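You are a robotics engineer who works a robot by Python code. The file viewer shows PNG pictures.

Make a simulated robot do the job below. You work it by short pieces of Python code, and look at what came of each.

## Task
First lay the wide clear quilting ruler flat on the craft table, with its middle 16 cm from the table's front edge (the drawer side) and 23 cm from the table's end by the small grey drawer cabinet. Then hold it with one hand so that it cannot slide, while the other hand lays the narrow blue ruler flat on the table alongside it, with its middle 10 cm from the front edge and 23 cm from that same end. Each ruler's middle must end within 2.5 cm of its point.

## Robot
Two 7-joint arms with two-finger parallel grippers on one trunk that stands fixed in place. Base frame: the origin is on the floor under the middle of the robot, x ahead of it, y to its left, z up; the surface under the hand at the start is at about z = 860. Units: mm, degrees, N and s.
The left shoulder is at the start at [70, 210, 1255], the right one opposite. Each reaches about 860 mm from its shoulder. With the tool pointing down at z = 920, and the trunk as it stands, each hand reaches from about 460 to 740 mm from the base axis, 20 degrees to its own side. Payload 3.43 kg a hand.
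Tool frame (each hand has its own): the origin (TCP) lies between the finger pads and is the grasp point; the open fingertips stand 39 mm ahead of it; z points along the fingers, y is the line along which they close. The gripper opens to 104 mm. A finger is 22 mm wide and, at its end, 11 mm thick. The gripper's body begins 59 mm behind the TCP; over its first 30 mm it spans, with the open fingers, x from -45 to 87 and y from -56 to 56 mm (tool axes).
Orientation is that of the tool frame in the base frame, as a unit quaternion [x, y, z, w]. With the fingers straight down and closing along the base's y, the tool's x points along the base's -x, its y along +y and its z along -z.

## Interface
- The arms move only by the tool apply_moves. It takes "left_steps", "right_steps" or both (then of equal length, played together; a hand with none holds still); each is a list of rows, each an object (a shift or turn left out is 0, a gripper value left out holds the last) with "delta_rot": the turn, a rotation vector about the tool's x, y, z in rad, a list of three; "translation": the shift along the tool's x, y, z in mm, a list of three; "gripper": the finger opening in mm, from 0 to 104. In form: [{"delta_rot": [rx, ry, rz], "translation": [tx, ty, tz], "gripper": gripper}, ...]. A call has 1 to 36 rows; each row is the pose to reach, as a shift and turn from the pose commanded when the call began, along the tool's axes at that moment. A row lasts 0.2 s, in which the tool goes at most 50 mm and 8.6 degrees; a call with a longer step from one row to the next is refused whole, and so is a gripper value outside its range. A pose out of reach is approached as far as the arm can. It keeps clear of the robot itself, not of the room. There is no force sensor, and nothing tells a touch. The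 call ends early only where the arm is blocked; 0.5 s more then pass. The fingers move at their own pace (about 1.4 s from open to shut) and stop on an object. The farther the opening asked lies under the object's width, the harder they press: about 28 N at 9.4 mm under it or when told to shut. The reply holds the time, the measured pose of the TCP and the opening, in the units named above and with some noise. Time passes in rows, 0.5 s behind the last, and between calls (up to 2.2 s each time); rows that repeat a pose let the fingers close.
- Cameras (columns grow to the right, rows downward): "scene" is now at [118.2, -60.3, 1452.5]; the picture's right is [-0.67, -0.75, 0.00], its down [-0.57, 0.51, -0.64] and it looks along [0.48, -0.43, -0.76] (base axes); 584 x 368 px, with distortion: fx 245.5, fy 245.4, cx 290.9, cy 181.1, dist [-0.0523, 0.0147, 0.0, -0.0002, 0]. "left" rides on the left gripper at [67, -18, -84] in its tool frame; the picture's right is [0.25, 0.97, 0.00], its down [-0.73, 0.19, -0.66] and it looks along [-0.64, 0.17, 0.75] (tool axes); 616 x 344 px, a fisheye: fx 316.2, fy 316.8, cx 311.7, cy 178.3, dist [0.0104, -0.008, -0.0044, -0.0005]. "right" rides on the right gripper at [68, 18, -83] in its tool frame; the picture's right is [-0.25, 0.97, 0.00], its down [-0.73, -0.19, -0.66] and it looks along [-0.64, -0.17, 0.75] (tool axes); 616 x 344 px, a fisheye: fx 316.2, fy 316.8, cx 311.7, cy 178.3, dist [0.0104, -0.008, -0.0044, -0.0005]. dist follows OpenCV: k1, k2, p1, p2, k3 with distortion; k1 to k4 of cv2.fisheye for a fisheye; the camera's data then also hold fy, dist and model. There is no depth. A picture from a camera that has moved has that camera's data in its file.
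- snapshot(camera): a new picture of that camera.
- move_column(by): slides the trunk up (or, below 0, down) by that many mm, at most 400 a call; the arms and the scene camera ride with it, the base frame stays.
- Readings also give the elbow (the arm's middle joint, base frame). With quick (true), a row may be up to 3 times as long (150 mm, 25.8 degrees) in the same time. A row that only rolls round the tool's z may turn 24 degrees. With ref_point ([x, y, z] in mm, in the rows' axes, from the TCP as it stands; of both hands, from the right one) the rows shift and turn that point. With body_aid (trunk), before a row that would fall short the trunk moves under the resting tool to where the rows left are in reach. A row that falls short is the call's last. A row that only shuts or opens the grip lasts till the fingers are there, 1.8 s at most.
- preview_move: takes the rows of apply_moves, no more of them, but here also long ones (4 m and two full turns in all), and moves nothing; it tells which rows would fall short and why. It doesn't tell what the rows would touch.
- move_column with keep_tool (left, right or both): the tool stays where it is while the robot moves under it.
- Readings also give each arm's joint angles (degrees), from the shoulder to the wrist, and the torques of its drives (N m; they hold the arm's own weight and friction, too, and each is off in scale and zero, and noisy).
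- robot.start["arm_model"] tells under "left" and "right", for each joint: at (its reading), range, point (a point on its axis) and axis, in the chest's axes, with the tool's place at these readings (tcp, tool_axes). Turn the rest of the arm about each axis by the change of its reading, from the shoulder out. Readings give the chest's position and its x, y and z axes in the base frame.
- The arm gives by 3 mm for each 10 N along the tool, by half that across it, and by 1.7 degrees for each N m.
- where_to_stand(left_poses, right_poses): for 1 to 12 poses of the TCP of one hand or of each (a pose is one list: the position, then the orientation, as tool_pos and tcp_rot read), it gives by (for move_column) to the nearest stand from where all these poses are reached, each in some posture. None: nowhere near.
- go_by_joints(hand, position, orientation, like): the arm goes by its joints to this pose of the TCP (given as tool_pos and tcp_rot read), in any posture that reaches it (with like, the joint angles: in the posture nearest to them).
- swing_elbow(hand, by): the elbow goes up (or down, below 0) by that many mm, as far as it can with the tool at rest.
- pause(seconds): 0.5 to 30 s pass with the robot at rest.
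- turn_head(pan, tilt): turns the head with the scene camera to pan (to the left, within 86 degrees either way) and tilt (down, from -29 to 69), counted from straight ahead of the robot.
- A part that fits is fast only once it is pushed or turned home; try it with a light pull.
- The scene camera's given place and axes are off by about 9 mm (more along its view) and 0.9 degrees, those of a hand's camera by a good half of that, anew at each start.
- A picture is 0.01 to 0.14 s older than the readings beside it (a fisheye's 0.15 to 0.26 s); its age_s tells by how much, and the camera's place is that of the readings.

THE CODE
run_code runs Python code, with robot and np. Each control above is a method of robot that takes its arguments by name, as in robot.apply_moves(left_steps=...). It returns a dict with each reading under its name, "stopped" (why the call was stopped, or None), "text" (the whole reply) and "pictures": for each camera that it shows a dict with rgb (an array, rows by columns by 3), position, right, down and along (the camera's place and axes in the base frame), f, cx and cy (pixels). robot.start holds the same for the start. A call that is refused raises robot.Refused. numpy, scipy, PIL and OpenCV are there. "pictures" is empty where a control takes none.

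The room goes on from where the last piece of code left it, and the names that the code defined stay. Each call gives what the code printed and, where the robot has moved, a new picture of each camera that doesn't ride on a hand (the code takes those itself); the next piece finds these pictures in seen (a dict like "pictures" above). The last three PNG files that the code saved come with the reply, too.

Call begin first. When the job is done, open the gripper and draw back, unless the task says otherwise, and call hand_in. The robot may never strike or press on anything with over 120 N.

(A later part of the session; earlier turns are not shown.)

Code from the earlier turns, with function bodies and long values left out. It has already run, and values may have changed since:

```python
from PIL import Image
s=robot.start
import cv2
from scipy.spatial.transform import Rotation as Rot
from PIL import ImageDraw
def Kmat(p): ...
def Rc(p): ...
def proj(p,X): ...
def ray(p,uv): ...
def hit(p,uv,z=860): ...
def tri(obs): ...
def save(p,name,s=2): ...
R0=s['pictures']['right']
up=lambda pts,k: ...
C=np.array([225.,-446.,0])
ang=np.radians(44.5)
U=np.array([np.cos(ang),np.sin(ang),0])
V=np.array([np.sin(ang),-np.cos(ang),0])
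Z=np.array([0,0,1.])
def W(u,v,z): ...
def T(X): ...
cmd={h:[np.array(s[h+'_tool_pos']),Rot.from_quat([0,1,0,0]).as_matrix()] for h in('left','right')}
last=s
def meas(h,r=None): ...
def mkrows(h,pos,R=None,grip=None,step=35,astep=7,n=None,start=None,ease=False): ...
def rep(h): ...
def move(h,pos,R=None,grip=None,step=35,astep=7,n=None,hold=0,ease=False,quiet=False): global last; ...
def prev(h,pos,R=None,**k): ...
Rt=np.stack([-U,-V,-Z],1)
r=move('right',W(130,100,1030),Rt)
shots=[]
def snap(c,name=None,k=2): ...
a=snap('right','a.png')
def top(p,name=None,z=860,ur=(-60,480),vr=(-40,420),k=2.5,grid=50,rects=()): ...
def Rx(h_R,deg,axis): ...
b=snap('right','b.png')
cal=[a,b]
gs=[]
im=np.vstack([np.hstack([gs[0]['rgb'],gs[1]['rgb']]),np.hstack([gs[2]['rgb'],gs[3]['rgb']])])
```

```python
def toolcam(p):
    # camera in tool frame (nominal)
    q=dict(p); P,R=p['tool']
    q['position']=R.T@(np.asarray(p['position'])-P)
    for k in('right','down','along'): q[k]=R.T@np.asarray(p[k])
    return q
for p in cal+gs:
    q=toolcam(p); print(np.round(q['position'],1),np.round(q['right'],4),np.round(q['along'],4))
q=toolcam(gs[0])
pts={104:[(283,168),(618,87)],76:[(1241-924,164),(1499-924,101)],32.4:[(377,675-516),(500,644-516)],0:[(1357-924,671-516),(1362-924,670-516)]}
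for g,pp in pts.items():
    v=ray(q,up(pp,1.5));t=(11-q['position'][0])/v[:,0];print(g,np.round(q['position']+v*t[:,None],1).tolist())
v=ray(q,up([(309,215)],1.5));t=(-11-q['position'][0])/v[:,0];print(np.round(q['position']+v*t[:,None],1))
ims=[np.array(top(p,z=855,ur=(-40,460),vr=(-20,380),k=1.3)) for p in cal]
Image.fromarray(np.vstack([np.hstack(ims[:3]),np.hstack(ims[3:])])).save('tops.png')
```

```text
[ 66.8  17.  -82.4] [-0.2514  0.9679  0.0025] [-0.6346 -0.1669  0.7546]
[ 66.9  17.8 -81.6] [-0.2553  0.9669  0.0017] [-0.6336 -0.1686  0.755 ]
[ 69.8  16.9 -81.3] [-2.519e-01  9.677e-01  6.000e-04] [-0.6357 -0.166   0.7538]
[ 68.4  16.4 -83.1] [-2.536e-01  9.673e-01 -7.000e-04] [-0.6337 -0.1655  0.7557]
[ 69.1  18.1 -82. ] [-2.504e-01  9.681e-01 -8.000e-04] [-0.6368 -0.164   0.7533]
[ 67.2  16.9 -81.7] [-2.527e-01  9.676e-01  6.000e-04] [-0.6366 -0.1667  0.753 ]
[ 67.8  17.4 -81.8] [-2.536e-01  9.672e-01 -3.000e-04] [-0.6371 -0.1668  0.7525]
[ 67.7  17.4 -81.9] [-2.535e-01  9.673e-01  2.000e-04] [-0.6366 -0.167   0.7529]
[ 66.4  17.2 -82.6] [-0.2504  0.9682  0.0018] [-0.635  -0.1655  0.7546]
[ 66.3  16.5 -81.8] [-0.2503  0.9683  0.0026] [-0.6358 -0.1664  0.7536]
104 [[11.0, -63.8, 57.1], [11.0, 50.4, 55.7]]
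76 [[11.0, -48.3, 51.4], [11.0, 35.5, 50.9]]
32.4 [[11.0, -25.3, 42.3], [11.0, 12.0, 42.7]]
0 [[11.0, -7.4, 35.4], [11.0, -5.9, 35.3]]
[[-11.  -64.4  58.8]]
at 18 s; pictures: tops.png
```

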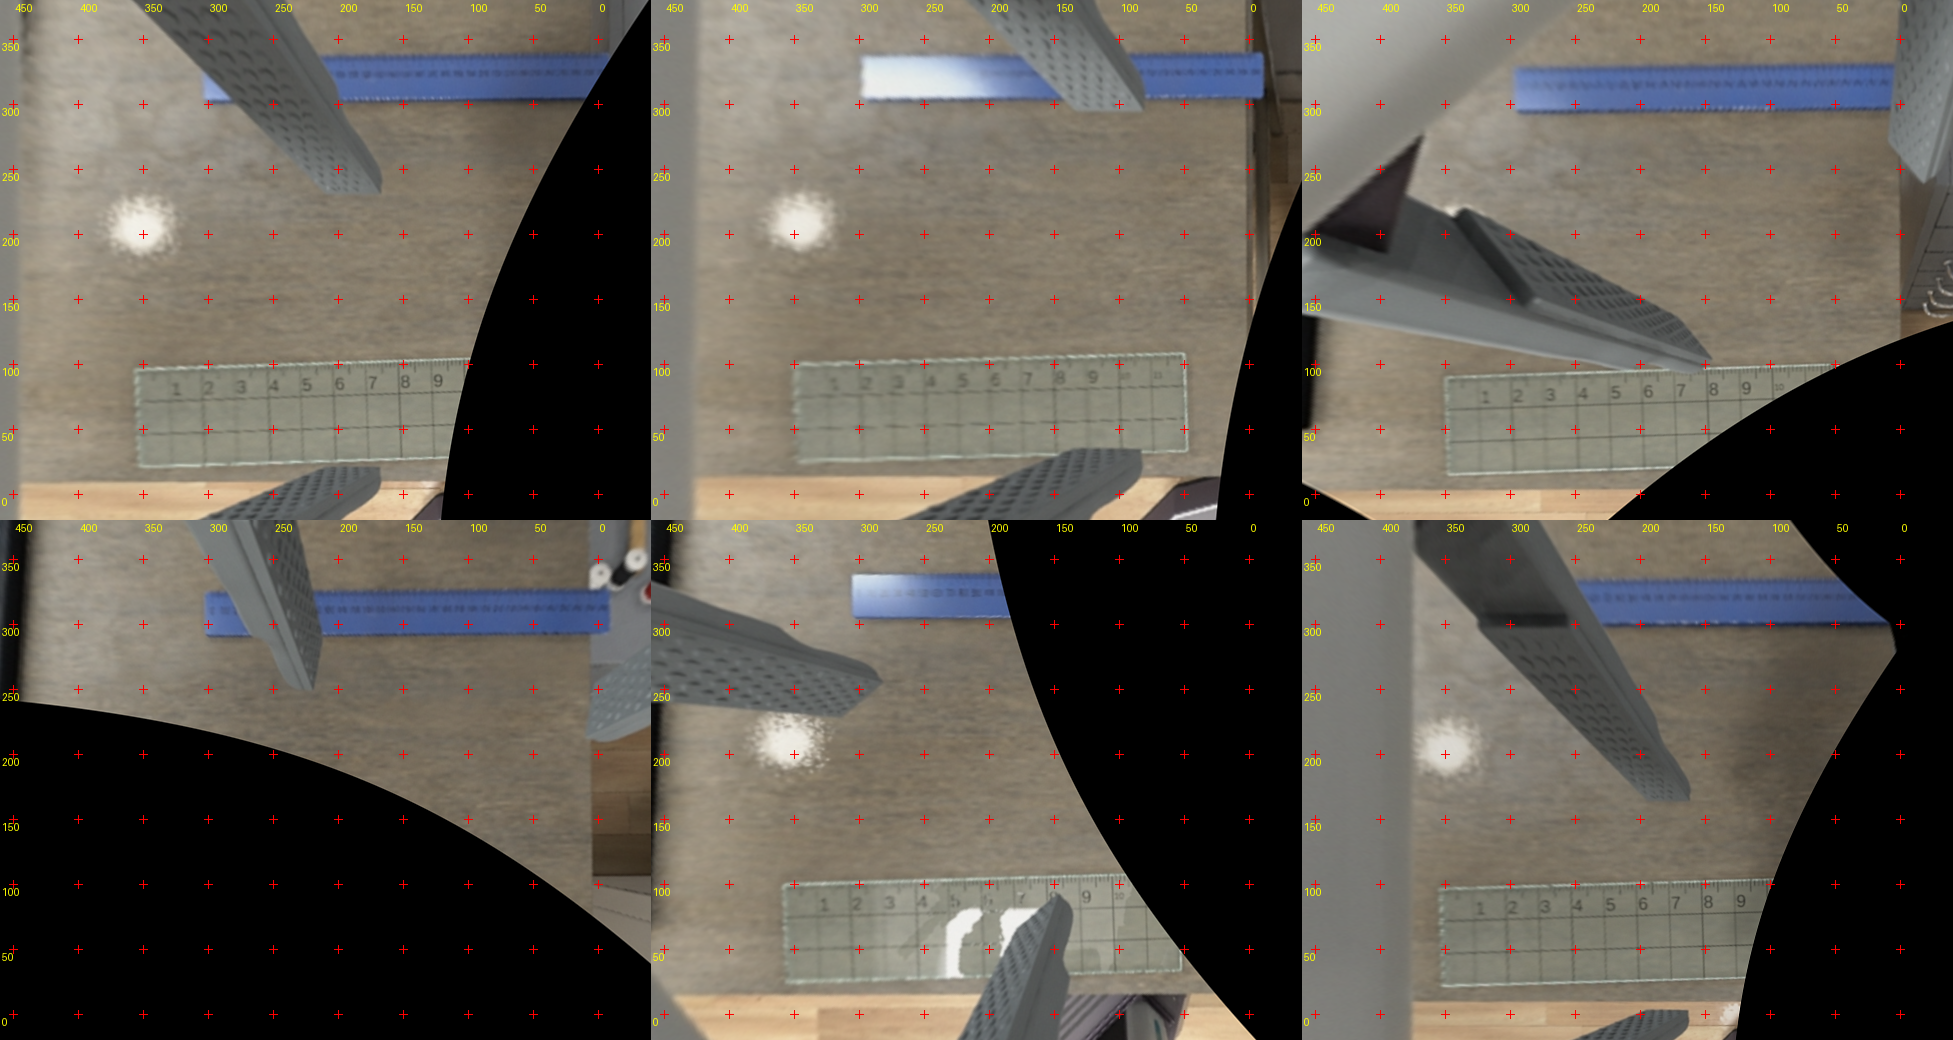

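```python
from scipy.optimize import least_squares
k=2.0; UR=(-40,460); VR=(-20,380)
def topg(p,z=855):
    im=np.array(top(p,z=z,ur=UR,vr=VR,k=k,grid=0)); return im
def px2W(xy,z=855): return W(UR[1]-xy[0]/k,VR[1]-xy[1]/k,z)
views=cal+[R0]
tv=[topg(p) for p in views]
def hp(im):
    g=cv2.cvtColor(im,cv2.COLOR_RGB2GRAY).astype(np.float32); return cv2.GaussianBlur(g,(0,0),1.5)-cv2.GaussianBlur(g,(0,0),8)
th=[hp(t) for t in tv]
# features (u,v) in a reference view; kind 0 clear ruler, 1 blue ruler, 2 table
feats=[(0,(355,97),0),(0,(353,22),0),(0,(300,78),0),(0,(250,80),0),(0,(200,82),0),(0,(150,84),0),(0,(124,84),0),(0,(352,204),2),(1,(50,108),0),(1,(48,34),0),(1,(75,88),0),(0,(275,25),0),(0,(225,27),0)]
obs=[]
for fi,(rv,(u,v),kind) in enumerate(feats):
    x=int((UR[1]-u)*k);y=int((VR[1]-v)*k);h=30 if kind!=2 else 55
    if fi>=11: continue
    tp=th[rv][y-h:y+h+1,x-h:x+h+1]
    for j,t in enumerate(th):
        S=24; y0=max(0,y-h-S-6);x0=x-h-S
        res=cv2.matchTemplate(t[y0:y+h+S+7,x0:x+h+S+1],tp,cv2.TM_CCOEFF_NORMED)
        _,m,_,l=cv2.minMaxLoc(res)
        if m>0.68:
            xy=(x0+l[0]+h,y0+l[1]+h); X=px2W(xy)
            obs.append((fi,j,proj(views[j],X)[0])); print(fi,j,round(m,2),T(X)[:2],end=' | ')
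    print()
ims=[np.array(top(p,z=855,ur=(270,330),vr=(280,350),k=6,grid=10)) for p in views]
ims2=[np.array(top(p,z=855,ur=(-30,30),vr=(280,350),k=6,grid=10)) for p in views]
Image.fromarray(np.vstack([np.hstack([ims[i] for i in(1,2,3,4,6)]),np.hstack([ims2[i] for i in(0,1,2,3,6)])])).save('tops.png')
```

```text
0 0 1.0 [355.  97.] | 0 1 0.87 [348.5 101. ] | 0 2 0.86 [349.  91.] | 0 4 0.87 [357.5 100.5] | 0 5 0.93 [353.   97.5] | 
1 0 1.0 [353.  22.] | 1 1 0.89 [347.5  26. ] | 1 2 0.9 [348.  16.] | 1 4 0.78 [356.   26.5] | 1 5 0.91 [352.5  22.5] | 1 6 0.86 [350.   17.5] | 
2 0 1.0 [300.  78.] | 2 1 0.91 [295.   81.5] | 2 2 0.95 [294.5  72. ] | 2 4 0.92 [302.5  81.5] | 2 5 0.96 [298.5  78.5] | 
3 0 1.0 [250.  80.] | 3 1 0.91 [245.5  83.5] | 3 2 0.97 [245.  74.] | 3 4 0.88 [252.   83.5] | 3 5 0.96 [249.  80.] | 
4 0 1.0 [200.  82.] | 4 1 0.91 [196.  85.] | 4 2 0.98 [195.  76.] | 4 5 0.97 [199.  82.] | 4 6 0.87 [196.   78.5] | 
5 0 1.0 [150.  84.] | 5 1 0.91 [147.  87.] | 5 2 0.96 [145.  78.] | 5 5 0.97 [149.  84.] | 5 6 0.98 [146.   80.5] | 
6 0 1.0 [124.  84.] | 6 1 0.77 [121.  87.] | 6 5 0.9 [124.  84.] | 6 6 0.81 [120.   80.5] | 
7 0 1.0 [352. 204.] | 7 1 0.89 [345. 207.] | 7 4 0.79 [354.5 208. ] | 7 5 0.9 [348.5 203. ] | 7 6 0.94 [347.  199.5] | 
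8 1 1.0 [ 50. 108.] | 8 6 0.92 [ 48.5 101.5] | 
9 1 1.0 [48. 34.] | 
10 1 1.0 [75. 88.] | 10 6 0.88 [73.5 82. ] |
at 18 s; pictures: tops.png
```

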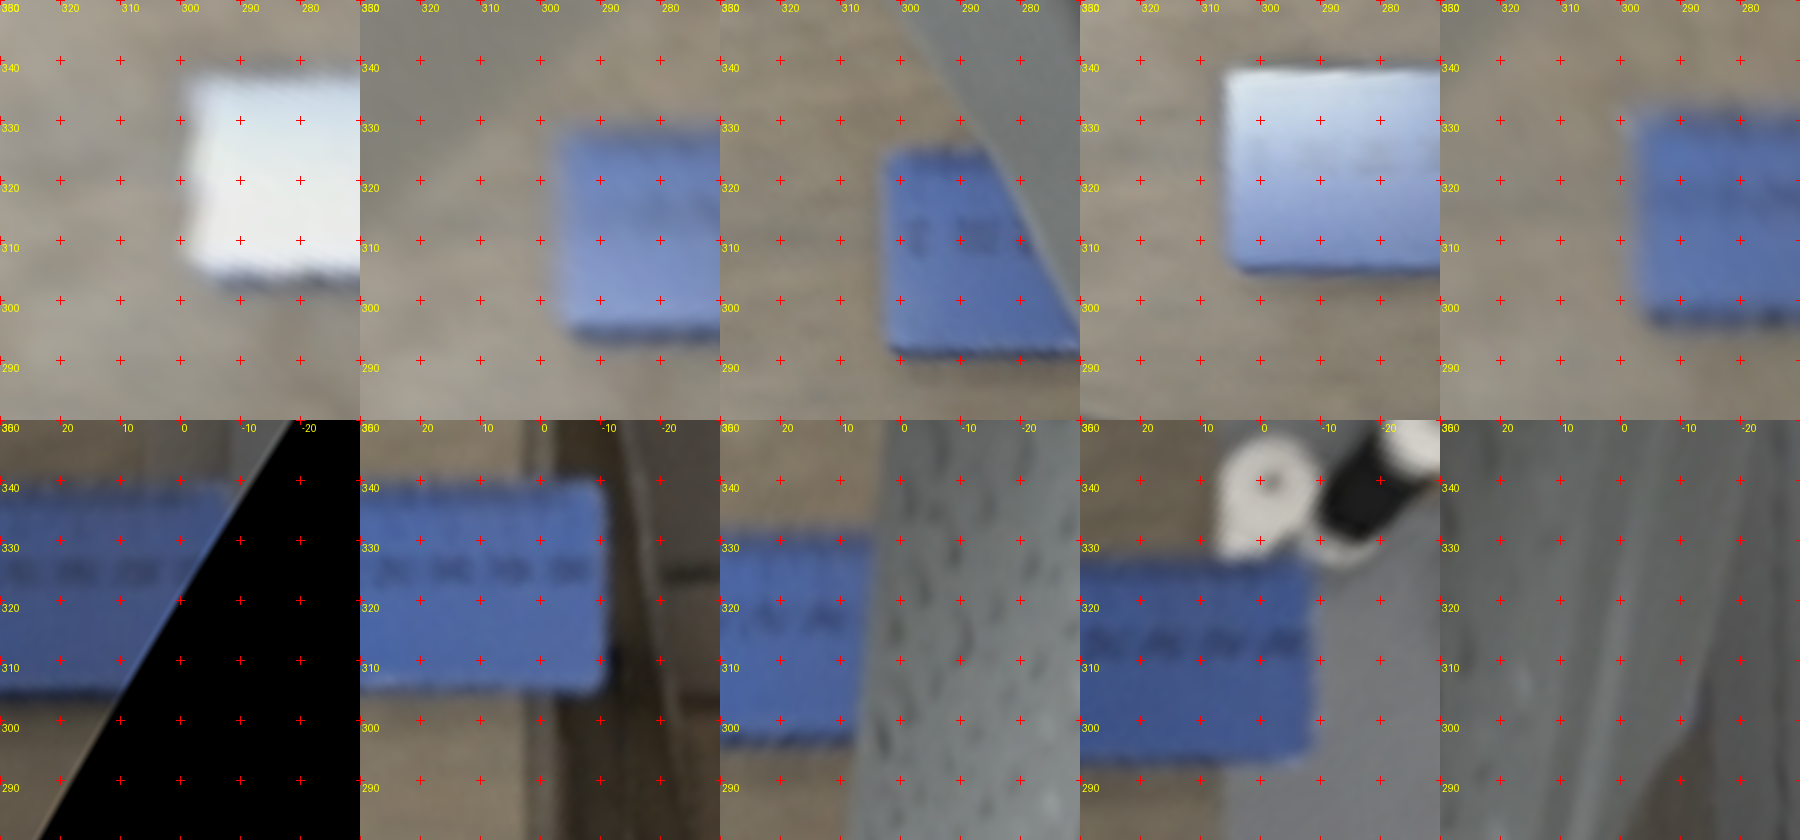

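```python
extra={11:{1:(298,337.5),2:(296,329.5),3:(302.7,325.5),4:(306,338.5),6:(297.5,331.5)},
       12:{1:(298,305),2:(296,296),3:(302.5,292),4:(305.5,305.5),6:(297.5,299)},
       13:{1:(-11,340),3:(-8.5,327)},14:{1:(-11,305),3:(-8.5,293.5)}}
obs2=[o for o in obs if o[0]!=9]
for fi,d in extra.items():
    for j,(u,v) in d.items(): obs2.append((fi,j,proj(views[j],W(u,v,855))[0]))
fids=sorted(set(o[0] for o in obs2))
def corr(p,x):
    # x: shift (camera axes), rotvec deg (camera axes)
    q=dict(p);R=Rc(p)
    q['position']=np.asarray(p['position'])+R.T@x[:3]
    R2=Rot.from_rotvec(np.radians(x[3:6])).as_matrix().T@R
    q['right'],q['down'],q['along']=R2
    return q
def vcorr(p,e):
    q=dict(p);q['position']=np.asarray(p['position'])+e[:3];R=Rot.from_rotvec(np.radians(e[3:])).as_matrix()
    for kk in('right','down','along'): q[kk]=R@np.asarray(p[kk])
    return q
nv=len(views)
def resid(x):
    E=x[7:7+6*nv].reshape(nv,6);F=x[7+6*nv:].reshape(-1,2)
    vs=[vcorr(corr(p,x[:6]),E[j]) for j,p in enumerate(views)]
    r=[]
    for fi,j,uv in obs2:
        f=F[fids.index(fi)]; z=x[6]-(3 if fi==7 else 0)
        r+=list((proj(vs[j],W(f[0],f[1],z))[0]-uv)/0.5)
    r+=list(x[:3]/4)+list(x[3:6]/0.5)+list(E[:,:3].ravel()/0.7)+list(E[:,3:].ravel()/0.12)
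    return np.array(r)
F0=[T(hit(views[[o for o in obs2 if o[0]==f][0][1]],[o for o in obs2 if o[0]==f][0][2],855))[0][:2] for f in fids]
x0=np.r_[np.zeros(6),855,np.zeros(6*nv),np.ravel(F0)]
sol=least_squares(resid,x0);x=sol.x
cov=np.linalg.inv(sol.jac.T@sol.jac)
print(np.round(x[:7],2),np.round(np.sqrt(np.diag(cov))[:7],2),np.sqrt(np.mean(sol.fun**2)))
print(dict(zip(fids,np.round(x[7+6*nv:].reshape(-1,2),1).tolist())))
print(np.round(x[7:7+6*nv].reshape(nv,6),2))
XR=x[:6].copy(); ztop=x[6]
q=toolcam(corr(gs[0],XR)); print(q['position'])
for g,pp in pts.items():
    v=ray(q,up(pp,1.5));t=(11-q['position'][0])/v[:,0];print(g,np.round(q['position']+v*t[:,None],1).tolist())
ims=[np.array(top(corr(p,XR),z=ztop-3,ur=(-40,460),vr=(-20,380),k=1.3)) for p in cal]
Image.fromarray(np.vstack([np.hstack(ims[:3]),np.hstack(ims[3:])])).save('tops.png')
```

```text
[ 5.2300e+00  1.5200e+00  1.3400e+00 -2.4000e-01  3.7000e-01 -1.0000e-02
  8.5414e+02] [1.01 2.71 3.07 0.12 0.21 0.23 4.23] 0.44124837930955374
{0: [360.4, 91.2], 1: [359.2, 15.3], 2: [304.9, 72.2], 3: [254.4, 74.2], 4: [204.1, 76.5], 5: [153.8, 78.7], 6: [128.1, 78.8], 7: [360.3, 199.9], 8: [56.2, 100.4], 10: [81.2, 80.5], 11: [308.2, 331.4], 12: [307.8, 298.0], 13: [-4.2, 333.4], 14: [-4.2, 299.1]}
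[[-0.09 -0.61 -0.32 -0.08  0.05 -0.06]
 [-0.51  0.35  0.79  0.14 -0.03  0.1 ]
 [ 1.01 -0.08 -0.34 -0.   -0.05 -0.02]
 [-0.3  -0.14 -0.38  0.03  0.04 -0.09]
 [ 0.29  0.2   0.54  0.07 -0.05 -0.02]
 [-0.19 -0.2   0.14 -0.03 -0.    0.09]
 [-0.2   0.48 -0.43  0.03  0.06  0.02]]
[ 64.51777059  21.97437324 -81.77468154]
104 [[11.0, -52.5, 46.6], [11.0, 53.4, 46.1]]
76 [[11.0, -38.3, 41.6], [11.0, 39.5, 41.6]]
32.4 [[11.0, -17.0, 33.3], [11.0, 17.6, 33.9]]
0 [[11.0, -0.5, 27.1], [11.0, 0.9, 27.0]]
at 18 s; pictures: tops.png
```

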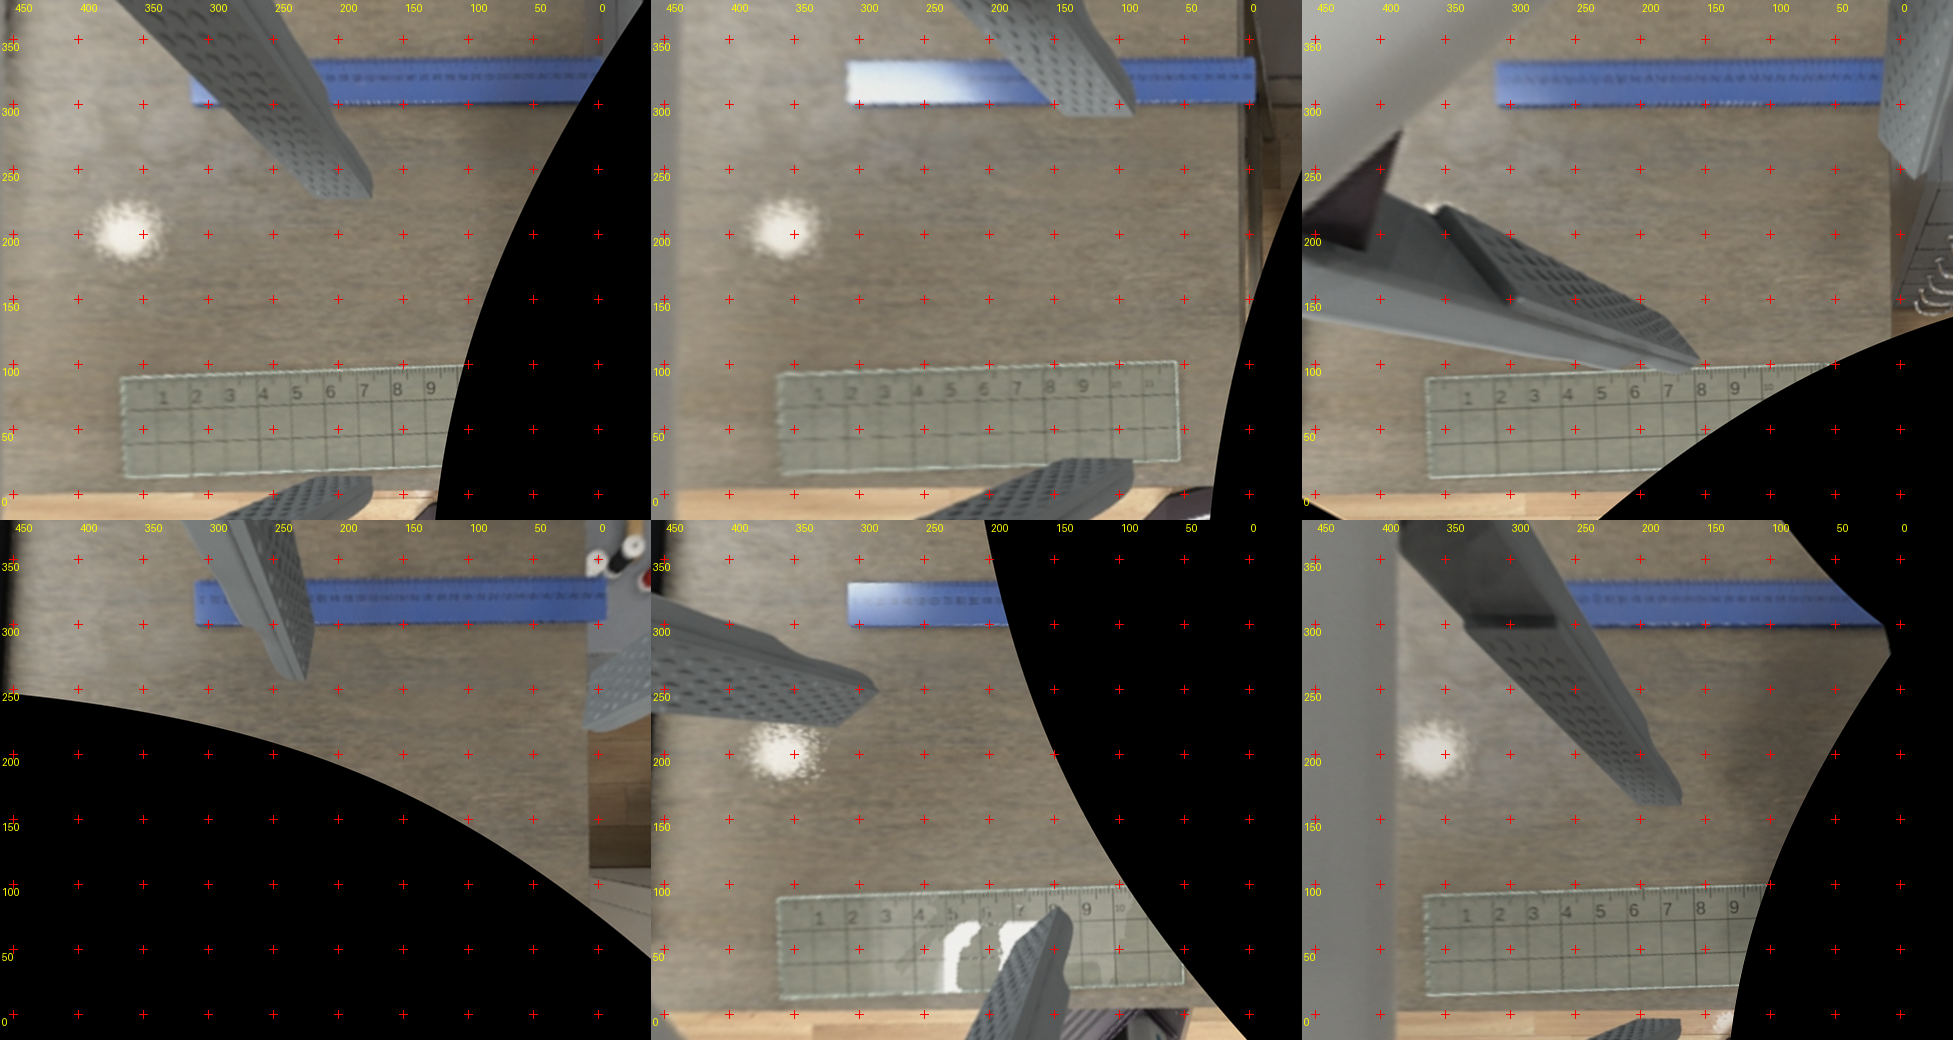

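```python
AM=s['arm_model']
def fk(h,r=None):
    r=r or last; m=AM[h]; q=np.radians(np.array(r[h+'_joint angles'])-m['at'])
    R=np.eye(3);t=np.zeros(3);ps=[];ax=[]
    for i in range(7):
        p=R@np.array(m['point'][i])+t;a=R@np.array(m['axis'][i]);a/=np.linalg.norm(a)
        ps.append(p);ax.append(a);Ri=Rot.from_rotvec(a*q[i]).as_matrix()
        R=Ri@R;t=Ri@(t-p)+p
    tcp=R@np.array(m['tcp'])+t
    A=np.array(r['chest axes']).T;c=np.array(r['chest position'])
    ps=[A@p+c for p in ps];ax=[A@a for a in ax];tcp=A@tcp+c
    J=np.array([np.cross(a,tcp-p) for a,p in zip(ax,ps)])/1000
    return tcp,ps,ax,J
def sync(h,n=1):
    # take the offset between my tracked command and the mean of fresh readings out
    global last
    P=[];Q=[]
    for i in range(n):
        last=robot.pause(seconds=0.5);p,R=meas(h);P.append(p);Q.append(R)
    cmd[h]=[np.mean(P,0),Rot.from_matrix(Q).mean().as_matrix()]
    print('sync',h,T(cmd[h][0]),np.round(np.std(P,0),2))
move('right',W(200,200,930),Rt,grip=88,hold=2)
sync('right',4)
move('right',W(200,200,906),Rt,step=10,hold=1)
def probe(h,z0,z1,dz=1.5,thr=1.6):
    p=cmd[h][0].copy();log=[];base=None
    for z in np.arange(z0,z1-1e-6,-dz):
        p=p.copy();p[2]=z
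        move(h,p,quiet=True)
        m,R=meas(h);tau=np.array(last[h+'_joint torques']);J=fk(h)[3]
        e=m[2]-z;log.append((z,e,tau))
        if base is None: base=tau
        Fz=-(J[:,2]@(tau-base))/(J[:,2]@J[:,2])
        er=Rot.from_matrix(R@cmd[h][1].T).as_rotvec()
        print(round(z,1),'meas',T(m),'e',round(e,1),'Fz',round(Fz,1),'rot',np.round(np.degrees([er@U,er@V,er@Z]),1),tau,last[h+'_opening'])
        e0=np.mean([l[1] for l in log[:3]])
        if last['stopped'] or (len(log)>3 and (e-e0>thr or abs(Fz)>18)): break
    return log
lg=probe('right',904,884)
c=snap('right','c.png')
```

```text
right T [199.  197.8 931.1] err [-1.  -2.2  1.1] rot err [-0.06 -0.15  0.06] open 87.6 q [-62.2, 135.7, 20.0, 87.7, -40.8, 20.9, 86.1] tau [16.99, 6.55, 5.22, -4.4, -0.04, 0.16, 0.08]
sync right [199.1 197.9 931. ] [0.09 0.04 0.09]
right T [200.8 199.6 905.8] err [ 0.8 -0.4 -0.2] rot err [ 0.02  0.26 -0.09] open 87.6 q [-65.6, 138.1, 16.1, 85.6, -33.5, 21.4, 88.5] tau [17.01, 4.68, 4.4, -4.58, -0.11, 0.06, 0.02]
904.0 meas [200.2 201.  904. ] e 0.0 Fz -0.0 rot [ 0.   0.3 -0.1] [18.31  4.5   4.17 -4.28 -0.28  0.06  0.04] 87.6
902.5 meas [199.9 200.1 901.5] e -1.0 Fz -0.3 rot [ 0.   0.3 -0.1] [ 1.853e+01  4.640e+00  3.500e+00 -4.660e+00 -4.000e-02  2.300e-01
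  1.000e-02] 87.6
901.0 meas [201.6 200.6 900.2] e -0.8 Fz 0.5 rot [ 0.   0.3 -0.1] [18.03  5.16  3.64 -4.37 -0.11  0.08  0.  ] 87.6
899.5 meas [199.  201.2 899.7] e 0.2 Fz 0.3 rot [-0.1  0.2 -0.1] [18.18  5.32  3.25 -4.31 -0.1   0.18  0.  ] 87.6
898.0 meas [200.6 200.3 897.4] e -0.6 Fz -0.5 rot [-0.1  0.2 -0.1] [18.66  4.5   3.38 -4.51 -0.2  -0.02 -0.04] 87.6
896.5 meas [200.7 201.1 896.7] e 0.2 Fz -0.5 rot [-0.1  0.2 -0.1] [18.34  5.7   3.51 -4.52  0.03  0.03 -0.06] 87.6
895.0 meas [200.7 200.9 896.7] e 1.7 Fz 4.3 rot [-0.1  0.2 -0.1] [ 1.627e+01  5.360e+00  3.380e+00 -3.560e+00  8.000e-02 -1.000e-02
  0.000e+00] 87.4
at 27 s; pictures: scene, c.png
```

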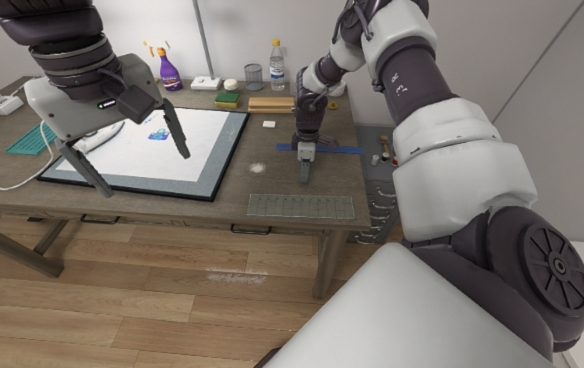

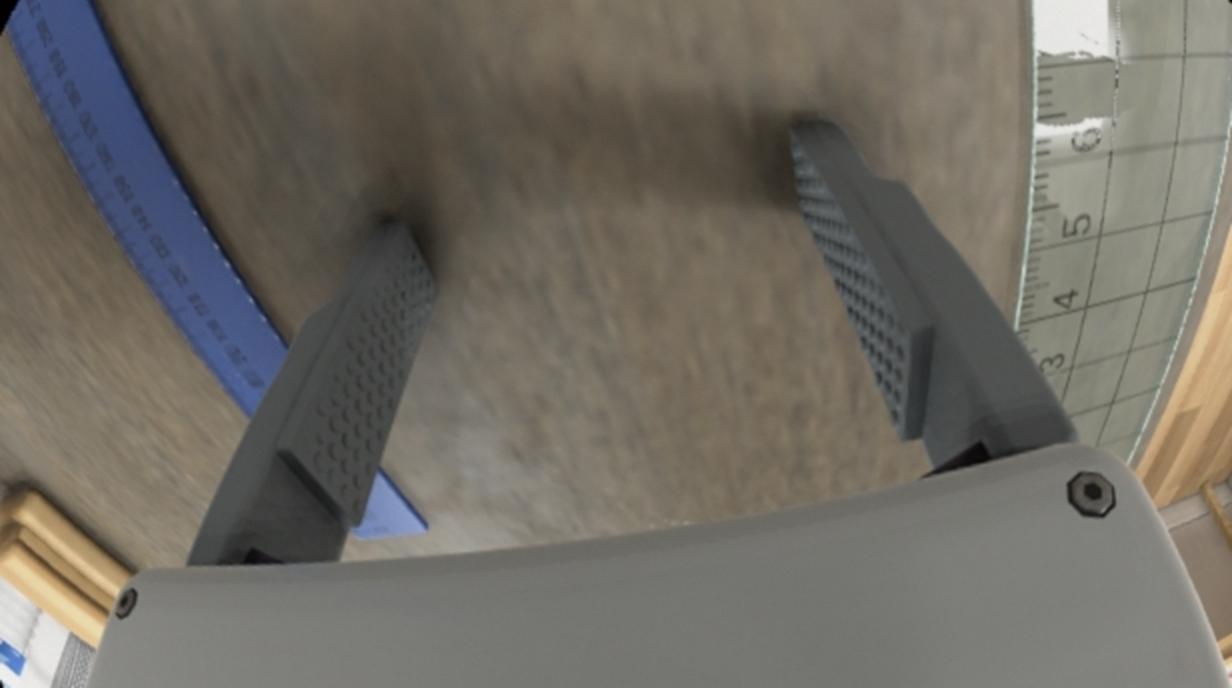

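```python
np.set_printoptions(suppress=True,linewidth=200)
move('right',W(200,200,893.5))
move('right',W(200,200,930),step=15)
ZT=860.5
tipobs=[(104,(283,168),-1),(104,(618,87),1),(76,(317,164),-1),(76,(575,101),1),(32.4,(377,159),-1),(32.4,(500,128),1)]
tc=dict(gs[0]); 
Ps=[toolcam(p) for p in cal+gs]
for kk in('position','right','down','along'): tc[kk]=np.mean([p[kk] for p in Ps],0)
def resid2(x):
    r=list(resid(x)); r.append((x[6]-(ZT+3))/0.7)
    return np.array(r)
sol=least_squares(resid2,x0);x=sol.x
cov=np.linalg.inv(sol.jac.T@sol.jac)
print(np.round(x[:7],2),np.round(np.sqrt(np.diag(cov))[:7],2),np.sqrt(np.mean(sol.fun**2)))
print(dict(zip(fids,np.round(x[7+6*nv:].reshape(-1,2),1).tolist())))
XR=x[:6].copy()
q=corr(tc,XR); print(q['position'])
for g,pp in pts.items():
    v=ray(q,up(pp,1.5));t=(11-q['position'][0])/v[:,0];print(g,np.round(q['position']+v*t[:,None],1).tolist())
ims=[np.array(top(corr(p,XR),z=ZT,ur=(-40,460),vr=(-20,380),k=1.3)) for p in cal]
Image.fromarray(np.vstack([np.hstack(ims[:3]),np.hstack(ims[3:])])).save('tops.png')
top(corr(c,XR),'tc.png',z=ZT,ur=(100,380),vr=(0,350),k=3.5)
```

```text
right T [200.8 200.7 896.6] err [0.8 0.7 3.1] rot err [0.02 0.26 0.06] open 87.4 q [-65.2, 145.2, 2.7, 85.9, -17.6, 23.8, 96.9] tau [15.28, 4.58, 1.6, -3.16, -0.03, 0.16, 0.04]
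right T [198.8 200.6 928.3] err [-1.2  0.6 -1.7] rot err [0.02 0.26 0.06] open 87.6 q [-60.0, 142.6, 6.0, 88.4, -25.2, 24.6, 93.5] tau [17.49, 6.79, 3.32, -5.21, -0.08, 0.25, 0.0]
[  5.18   6.98  -4.73  -0.26   0.38  -0.01 863.25] [1.01 1.05 1.31 0.12 0.21 0.23 0.69] 0.47167430423000245
{0: [359.6, 91.3], 1: [358.4, 15.6], 2: [304.3, 72.3], 3: [253.9, 74.4], 4: [203.8, 76.6], 5: [153.6, 78.8], 6: [128.0, 79.0], 7: [359.6, 199.7], 8: [56.3, 100.5], 10: [81.3, 80.6], 11: [307.6, 330.8], 12: [307.3, 297.5], 13: [-3.8, 332.9], 14: [-3.8, 298.7]}
[ 64.2511116   21.62709462 -90.16284536]
104 [[11.0, -52.6, 38.0], [11.0, 53.1, 37.9]]
76 [[11.0, -38.5, 33.0], [11.0, 39.2, 33.3]]
32.4 [[11.0, -17.3, 24.8], [11.0, 17.3, 25.5]]
0 [[11.0, -0.8, 18.6], [11.0, 0.6, 18.5]]
at 29 s; pictures: scene, tops.png, tc.png
```

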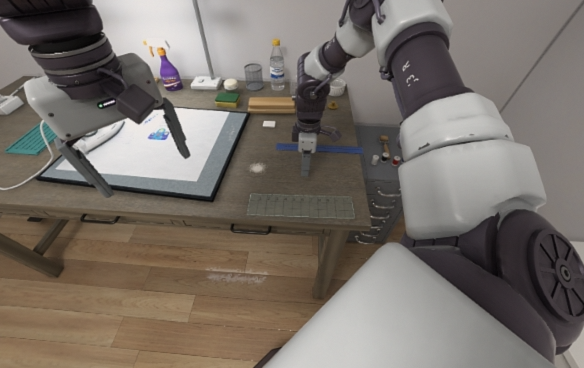

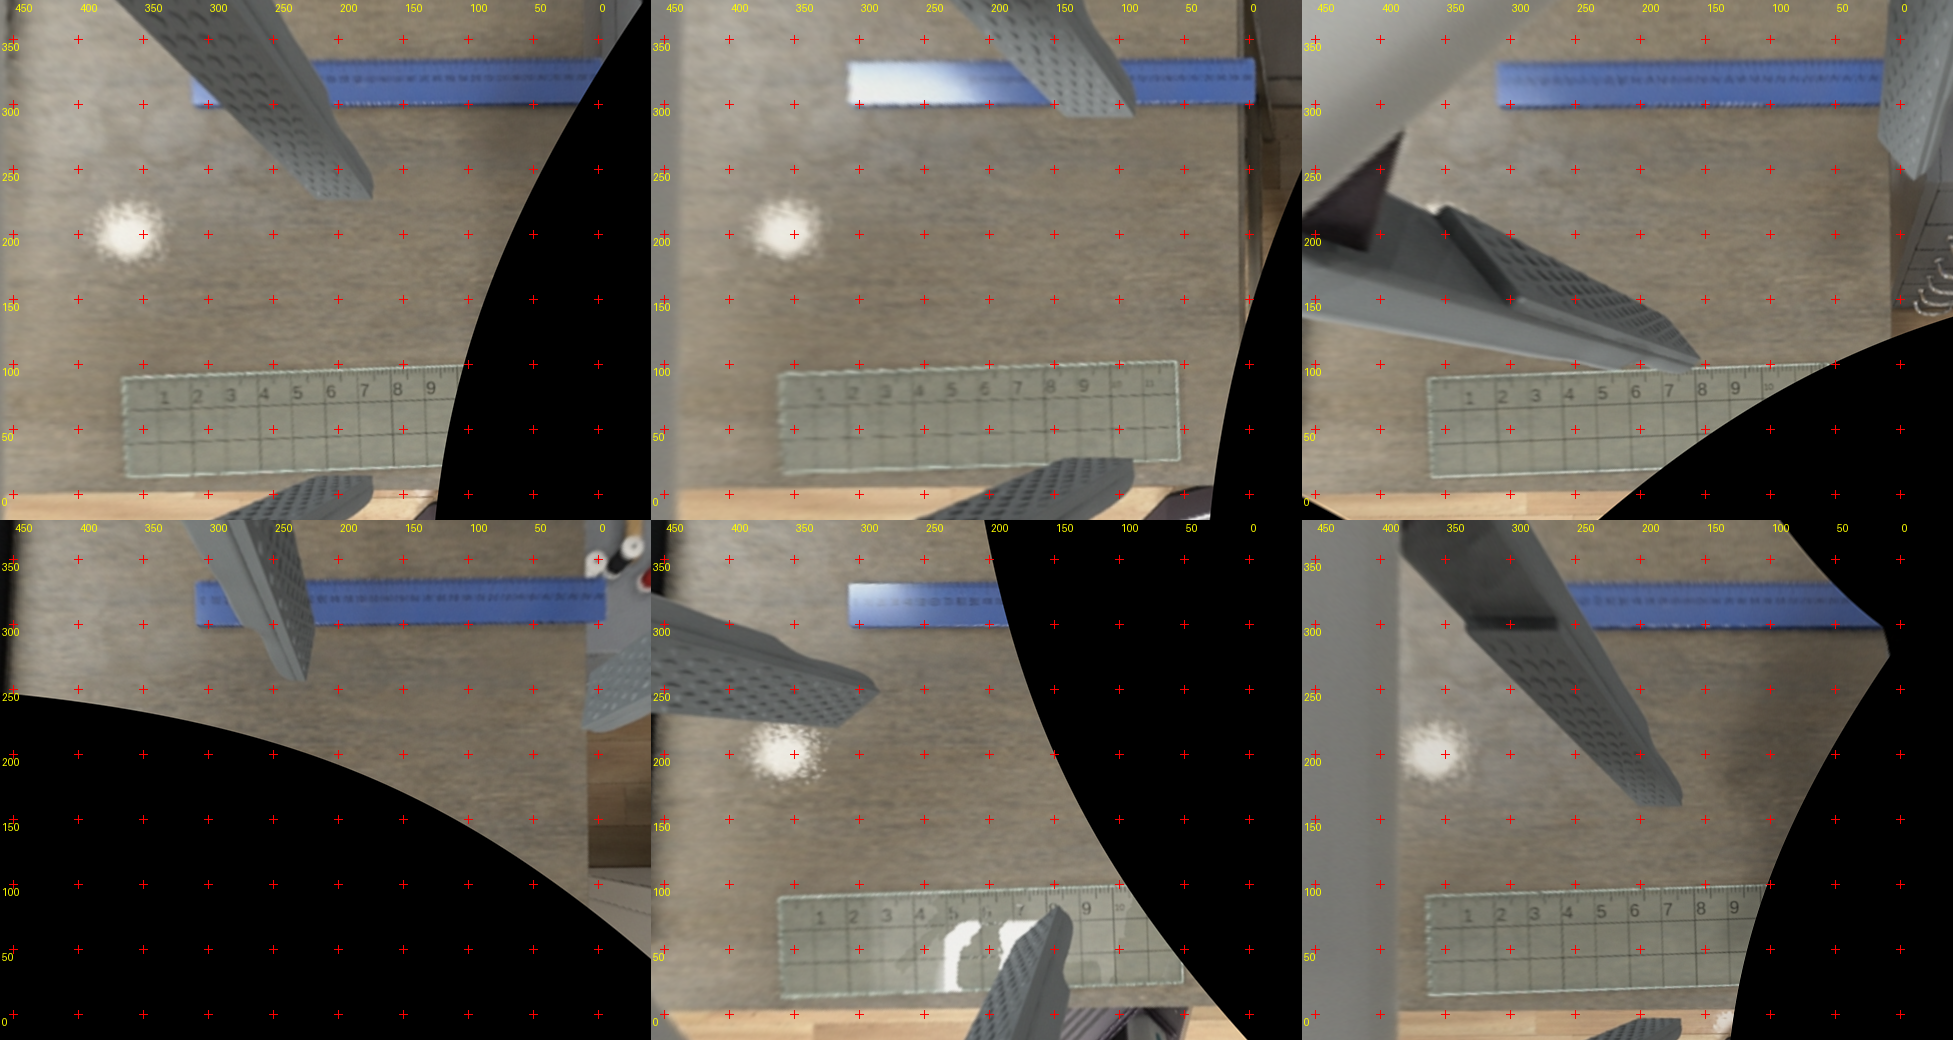

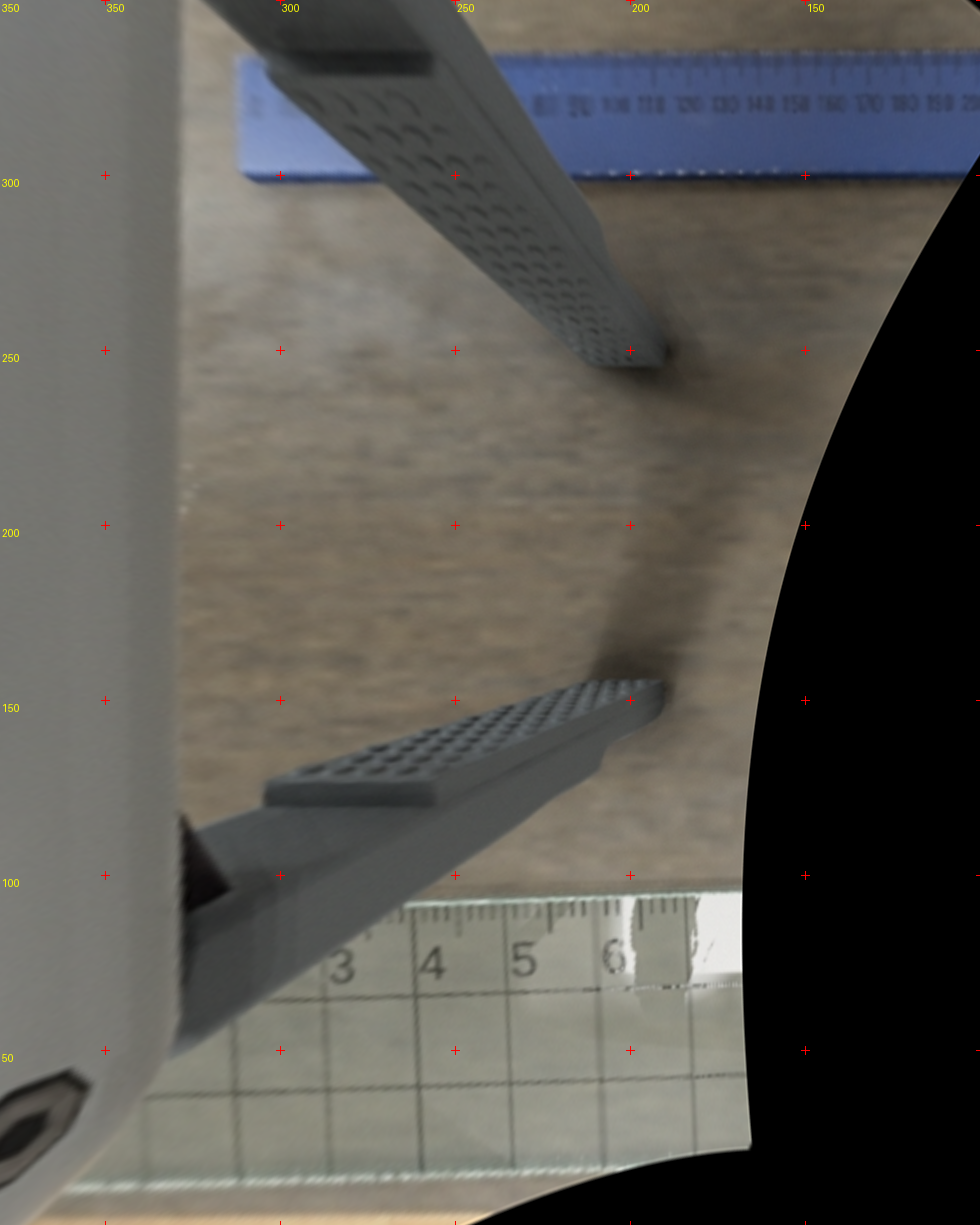

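```python
def tipz(g): return 39-0.185*(104-g)
def Rleft(tilt,yaw,roll=0):
    # tool z leans by tilt from straight down toward +v turned by yaw toward -u; tool x (camera) on the upper/far side for roll=0
    d=V*np.cos(np.radians(yaw))-U*np.sin(np.radians(yaw)); t=np.radians(tilt)
    z=d*np.sin(t)-Z*np.cos(t); x=d*np.cos(t)+Z*np.sin(t); y=np.cross(z,x)
    return np.stack([x,y,z],1)@Rot.from_euler('z',roll,degrees=True).as_matrix()
def pose(p,R): return list(map(float,p))+Rot.from_matrix(R).as_quat().tolist()
for tilt in(25,35,45):
  for yaw in(0,15,30):
    for roll in(0,-90):
        R=Rleft(tilt,yaw,roll);p=W(368,160,ZT+3)-R[:,2]*tipz(0)
        r=robot.where_to_stand(left_poses=[pose(p,R),pose(p+30*Z,R)],right_poses=[pose(W(150,315,885),Rt),pose(W(215,95,885),Rt)])
        print(tilt,yaw,roll,r['text'])
```

```text
25 0 0 by: None
25 0 -90 by: None
25 15 0 by: None
25 15 -90 by: None
25 30 0 by: None
25 30 -90 by: None
35 0 0 by: None
35 0 -90 by: None
35 15 0 by: None
35 15 -90 by: None
35 30 0 by: None
35 30 -90 by: None
45 0 0 by: -200.0
45 0 -90 by: -200.0
45 15 0 by: -200.0
45 15 -90 by: -200.0
45 30 0 by: -200.0
45 30 -90 by: -200.0
at 29 s; pictures: scene
```

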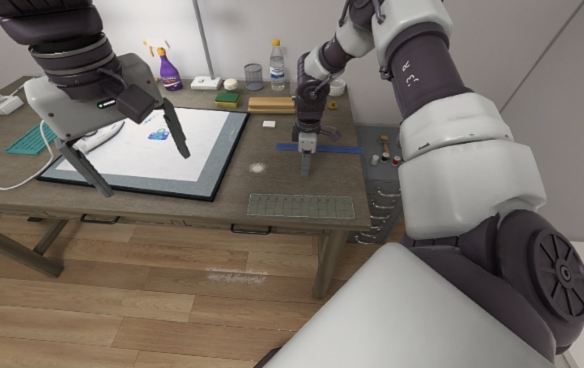

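```python
Rg=Rx(Rt,1.74,Z)
move('right',W(207,58,925),Rg,grip=88,step=25,hold=2)
sync('right',3)
move('right',W(207,58,908),Rg,step=10,hold=2)
d=snap('right','d.png')
def rect(cu,cv,L,Wd,deg=0):
    a=np.radians(deg);e1=np.array([np.cos(a),-np.sin(a)]);e2=np.array([np.sin(a),np.cos(a)]);c0=np.array([cu,cv])
    return [c0+sx*L/2*e1+sy*Wd/2*e2 for sx,sy in((1,1),(1,-1),(-1,-1),(-1,1))]
top(corr(d,XR),'td.png',z=ZT+3,ur=(120,380),vr=(-20,140),k=5,grid=20,rects=[rect(207.2,58.1,304.8,76.2,1.74)])
```

```text
right T [206.8  57.5 926.2] err [-0.2 -0.5  1.2] rot err [-0.21  0.53 -0.19] open 87.6 q [-56.2, 138.7, 16.2, 118.8, -35.5, 1.3, 105.4] tau [15.56, 5.32, 4.37, -2.15, -0.13, 0.23, -0.01]
sync right [206.9  57.3 926.3] [0.05 0.05 0.05]
right T [209.5  58.8 906.7] err [ 2.5  0.8 -1.3] rot err [ 0.23 -0.28  0.17] open 87.6 q [-60.2, 139.6, 16.8, 116.4, -34.2, 0.8, 104.8] tau [15.33, 5.63, 4.63, -2.28, -0.07, 0.24, 0.12]
at 34 s; pictures: scene, d.png, td.png
```

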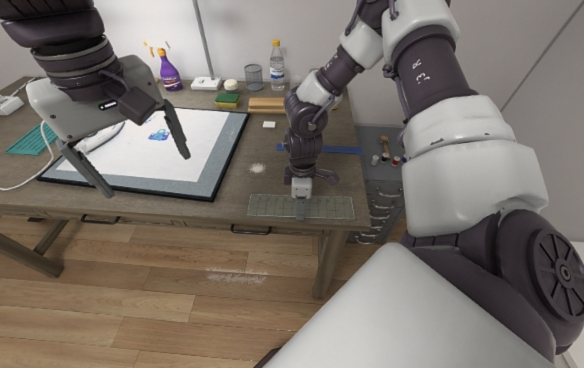

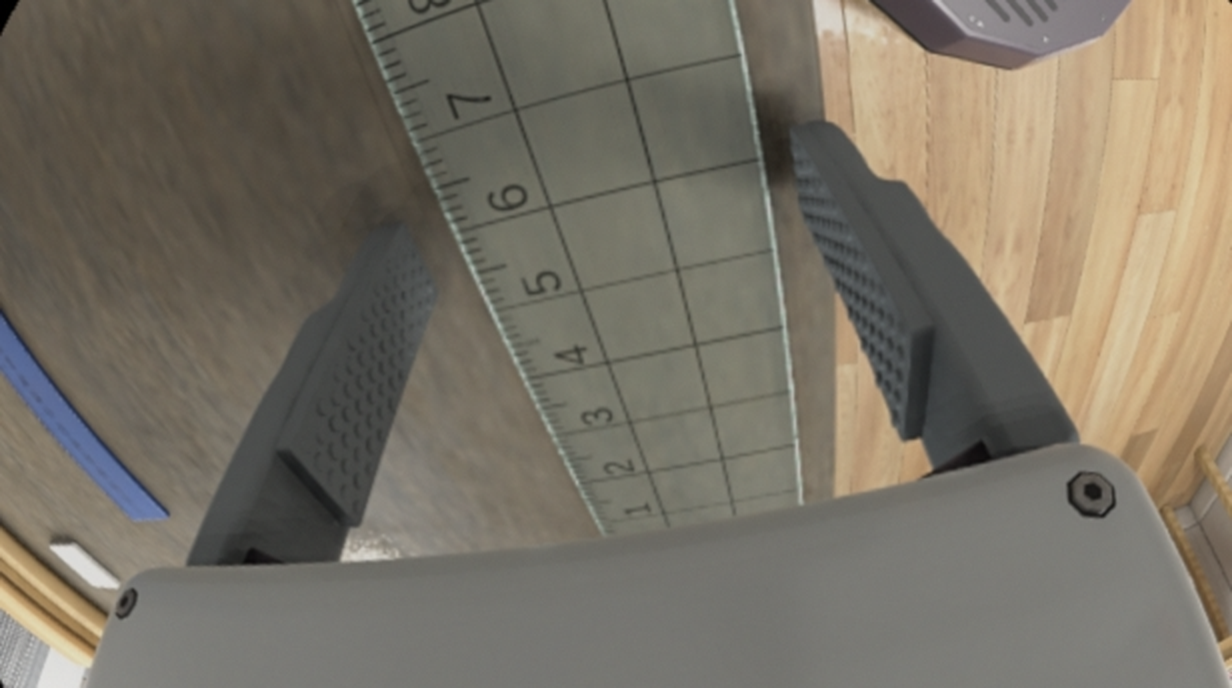

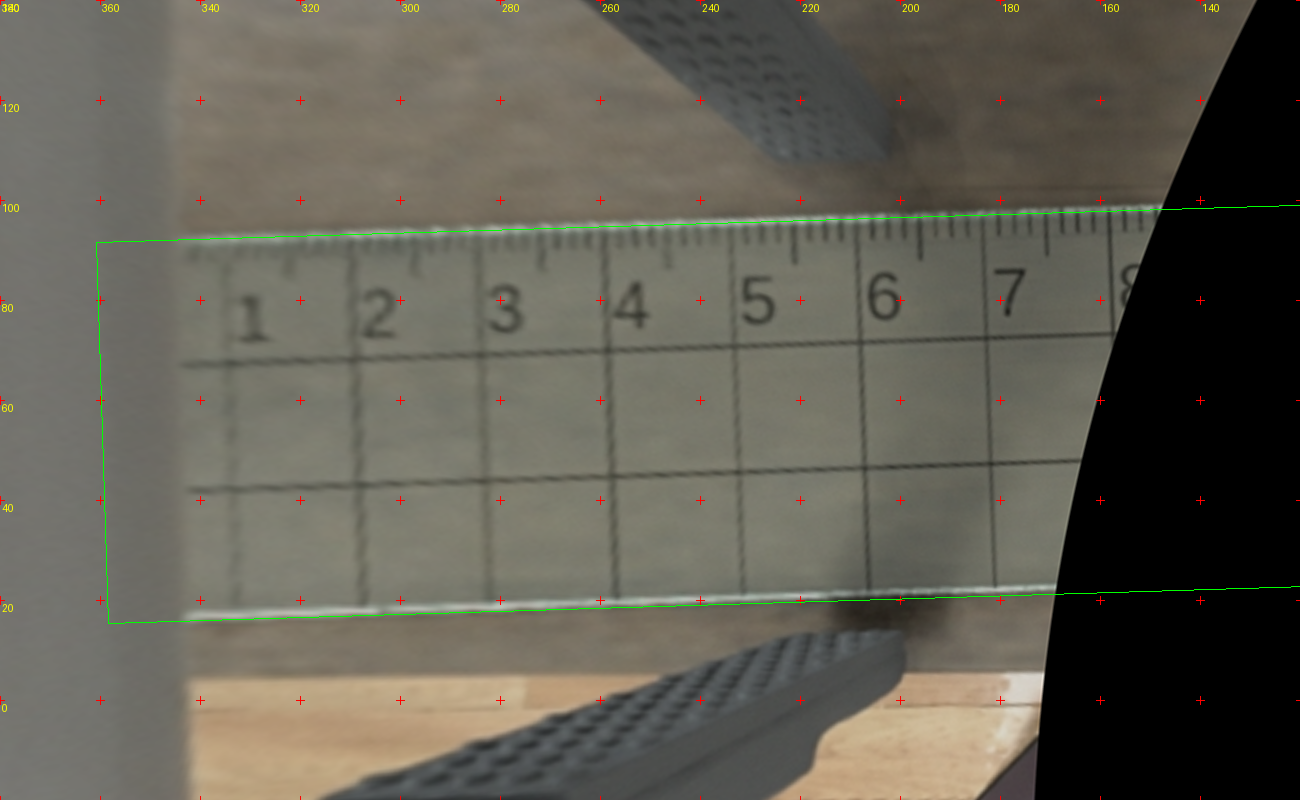

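```python
sync('right',2)
move('right',W(207.5,58.5,901),Rg,step=4,hold=1)
lg=probe('right',899.5,893.5,dz=1.2,thr=2.4)
```

```text
sync right [209.5  58.8 906.6] [0. 0. 0.]
right T [206.3  58.7 900.2] err [-1.2  0.2 -0.8] rot err [ 0.23 -0.28  0.17] open 87.6 q [-61.1, 139.4, 16.7, 116.1, -33.8, 0.1, 104.4] tau [16.33, 4.7, 4.27, -1.15, -0.11, 0.1, 0.02]
899.5 meas [206.9  58.2 897.7] e -1.8 Fz -0.0 rot [ 0.2 -0.3  0.2] [15.08  4.91  4.26 -1.22 -0.13  0.1   0.09] 87.6
898.3 meas [206.7  61.1 896.9] e -1.4 Fz -1.0 rot [ 0.2 -0.3  0.2] [15.34  5.25  4.31 -2.2  -0.05  0.08 -0.07] 87.6
897.1 meas [206.4  60.8 896.4] e -0.7 Fz 1.3 rot [ 0.2 -0.2  0.2] [14.91  4.3   3.59 -1.27 -0.23  0.35  0.04] 87.6
895.9 meas [205.5  59.1 894.9] e -1.0 Fz 3.2 rot [-0.  -0.3  0. ] [13.81  4.43  4.35 -1.73  0.04  0.26  0.05] 87.2
894.7 meas [205.5  59.1 894.9] e 0.2 Fz 6.7 rot [-0.  -0.3  0. ] [12.5   4.63  3.76 -2.87  0.21  0.01 -0.07] 87.2
893.5 meas [205.5  59.1 894.9] e 1.4 Fz 8.0 rot [-0.  -0.3  0. ] [12.15  4.05  3.73 -2.19  0.34 -0.03 -0.05] 87.2
at 39 s; pictures: scene
```

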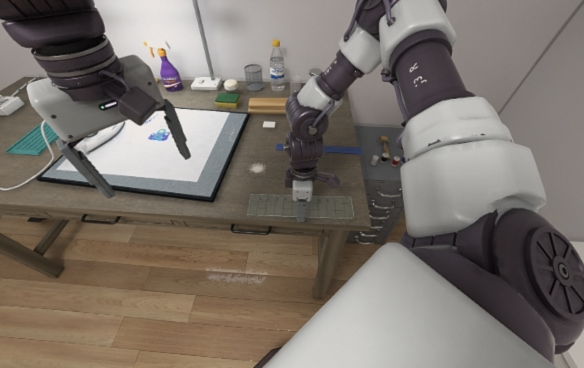

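```python
move('right',cmd['right'][0],grip=65,hold=2)
e=snap('right','e.png')
if 70<last['right_opening']<79:
    move('right',cmd['right'][0]+Z*20,step=4,hold=2)
    f=snap('right','f.png')
```

```text
right T [206.4  58.1 893.6] err [-1.1 -0.4  0.1] rot err [0.   0.   0.17] open 76.0 q [-62.1, 139.1, 16.8, 115.9, -33.2, -0.9, 104.0] tau [13.25, 4.77, 3.13, -1.19, -0.48, 0.09, 0.03]
right T [206.4  57.8 913.1] err [-1.1 -0.7 -0.4] rot err [ 0.04 -0.11  0.07] open 76.0 q [-58.5, 138.8, 16.4, 117.7, -34.8, 0.6, 104.8] tau [15.23, 5.73, 4.65, -2.52, -0.15, 0.17, 0.03]
at 42 s; pictures: scene, e.png, f.png
```

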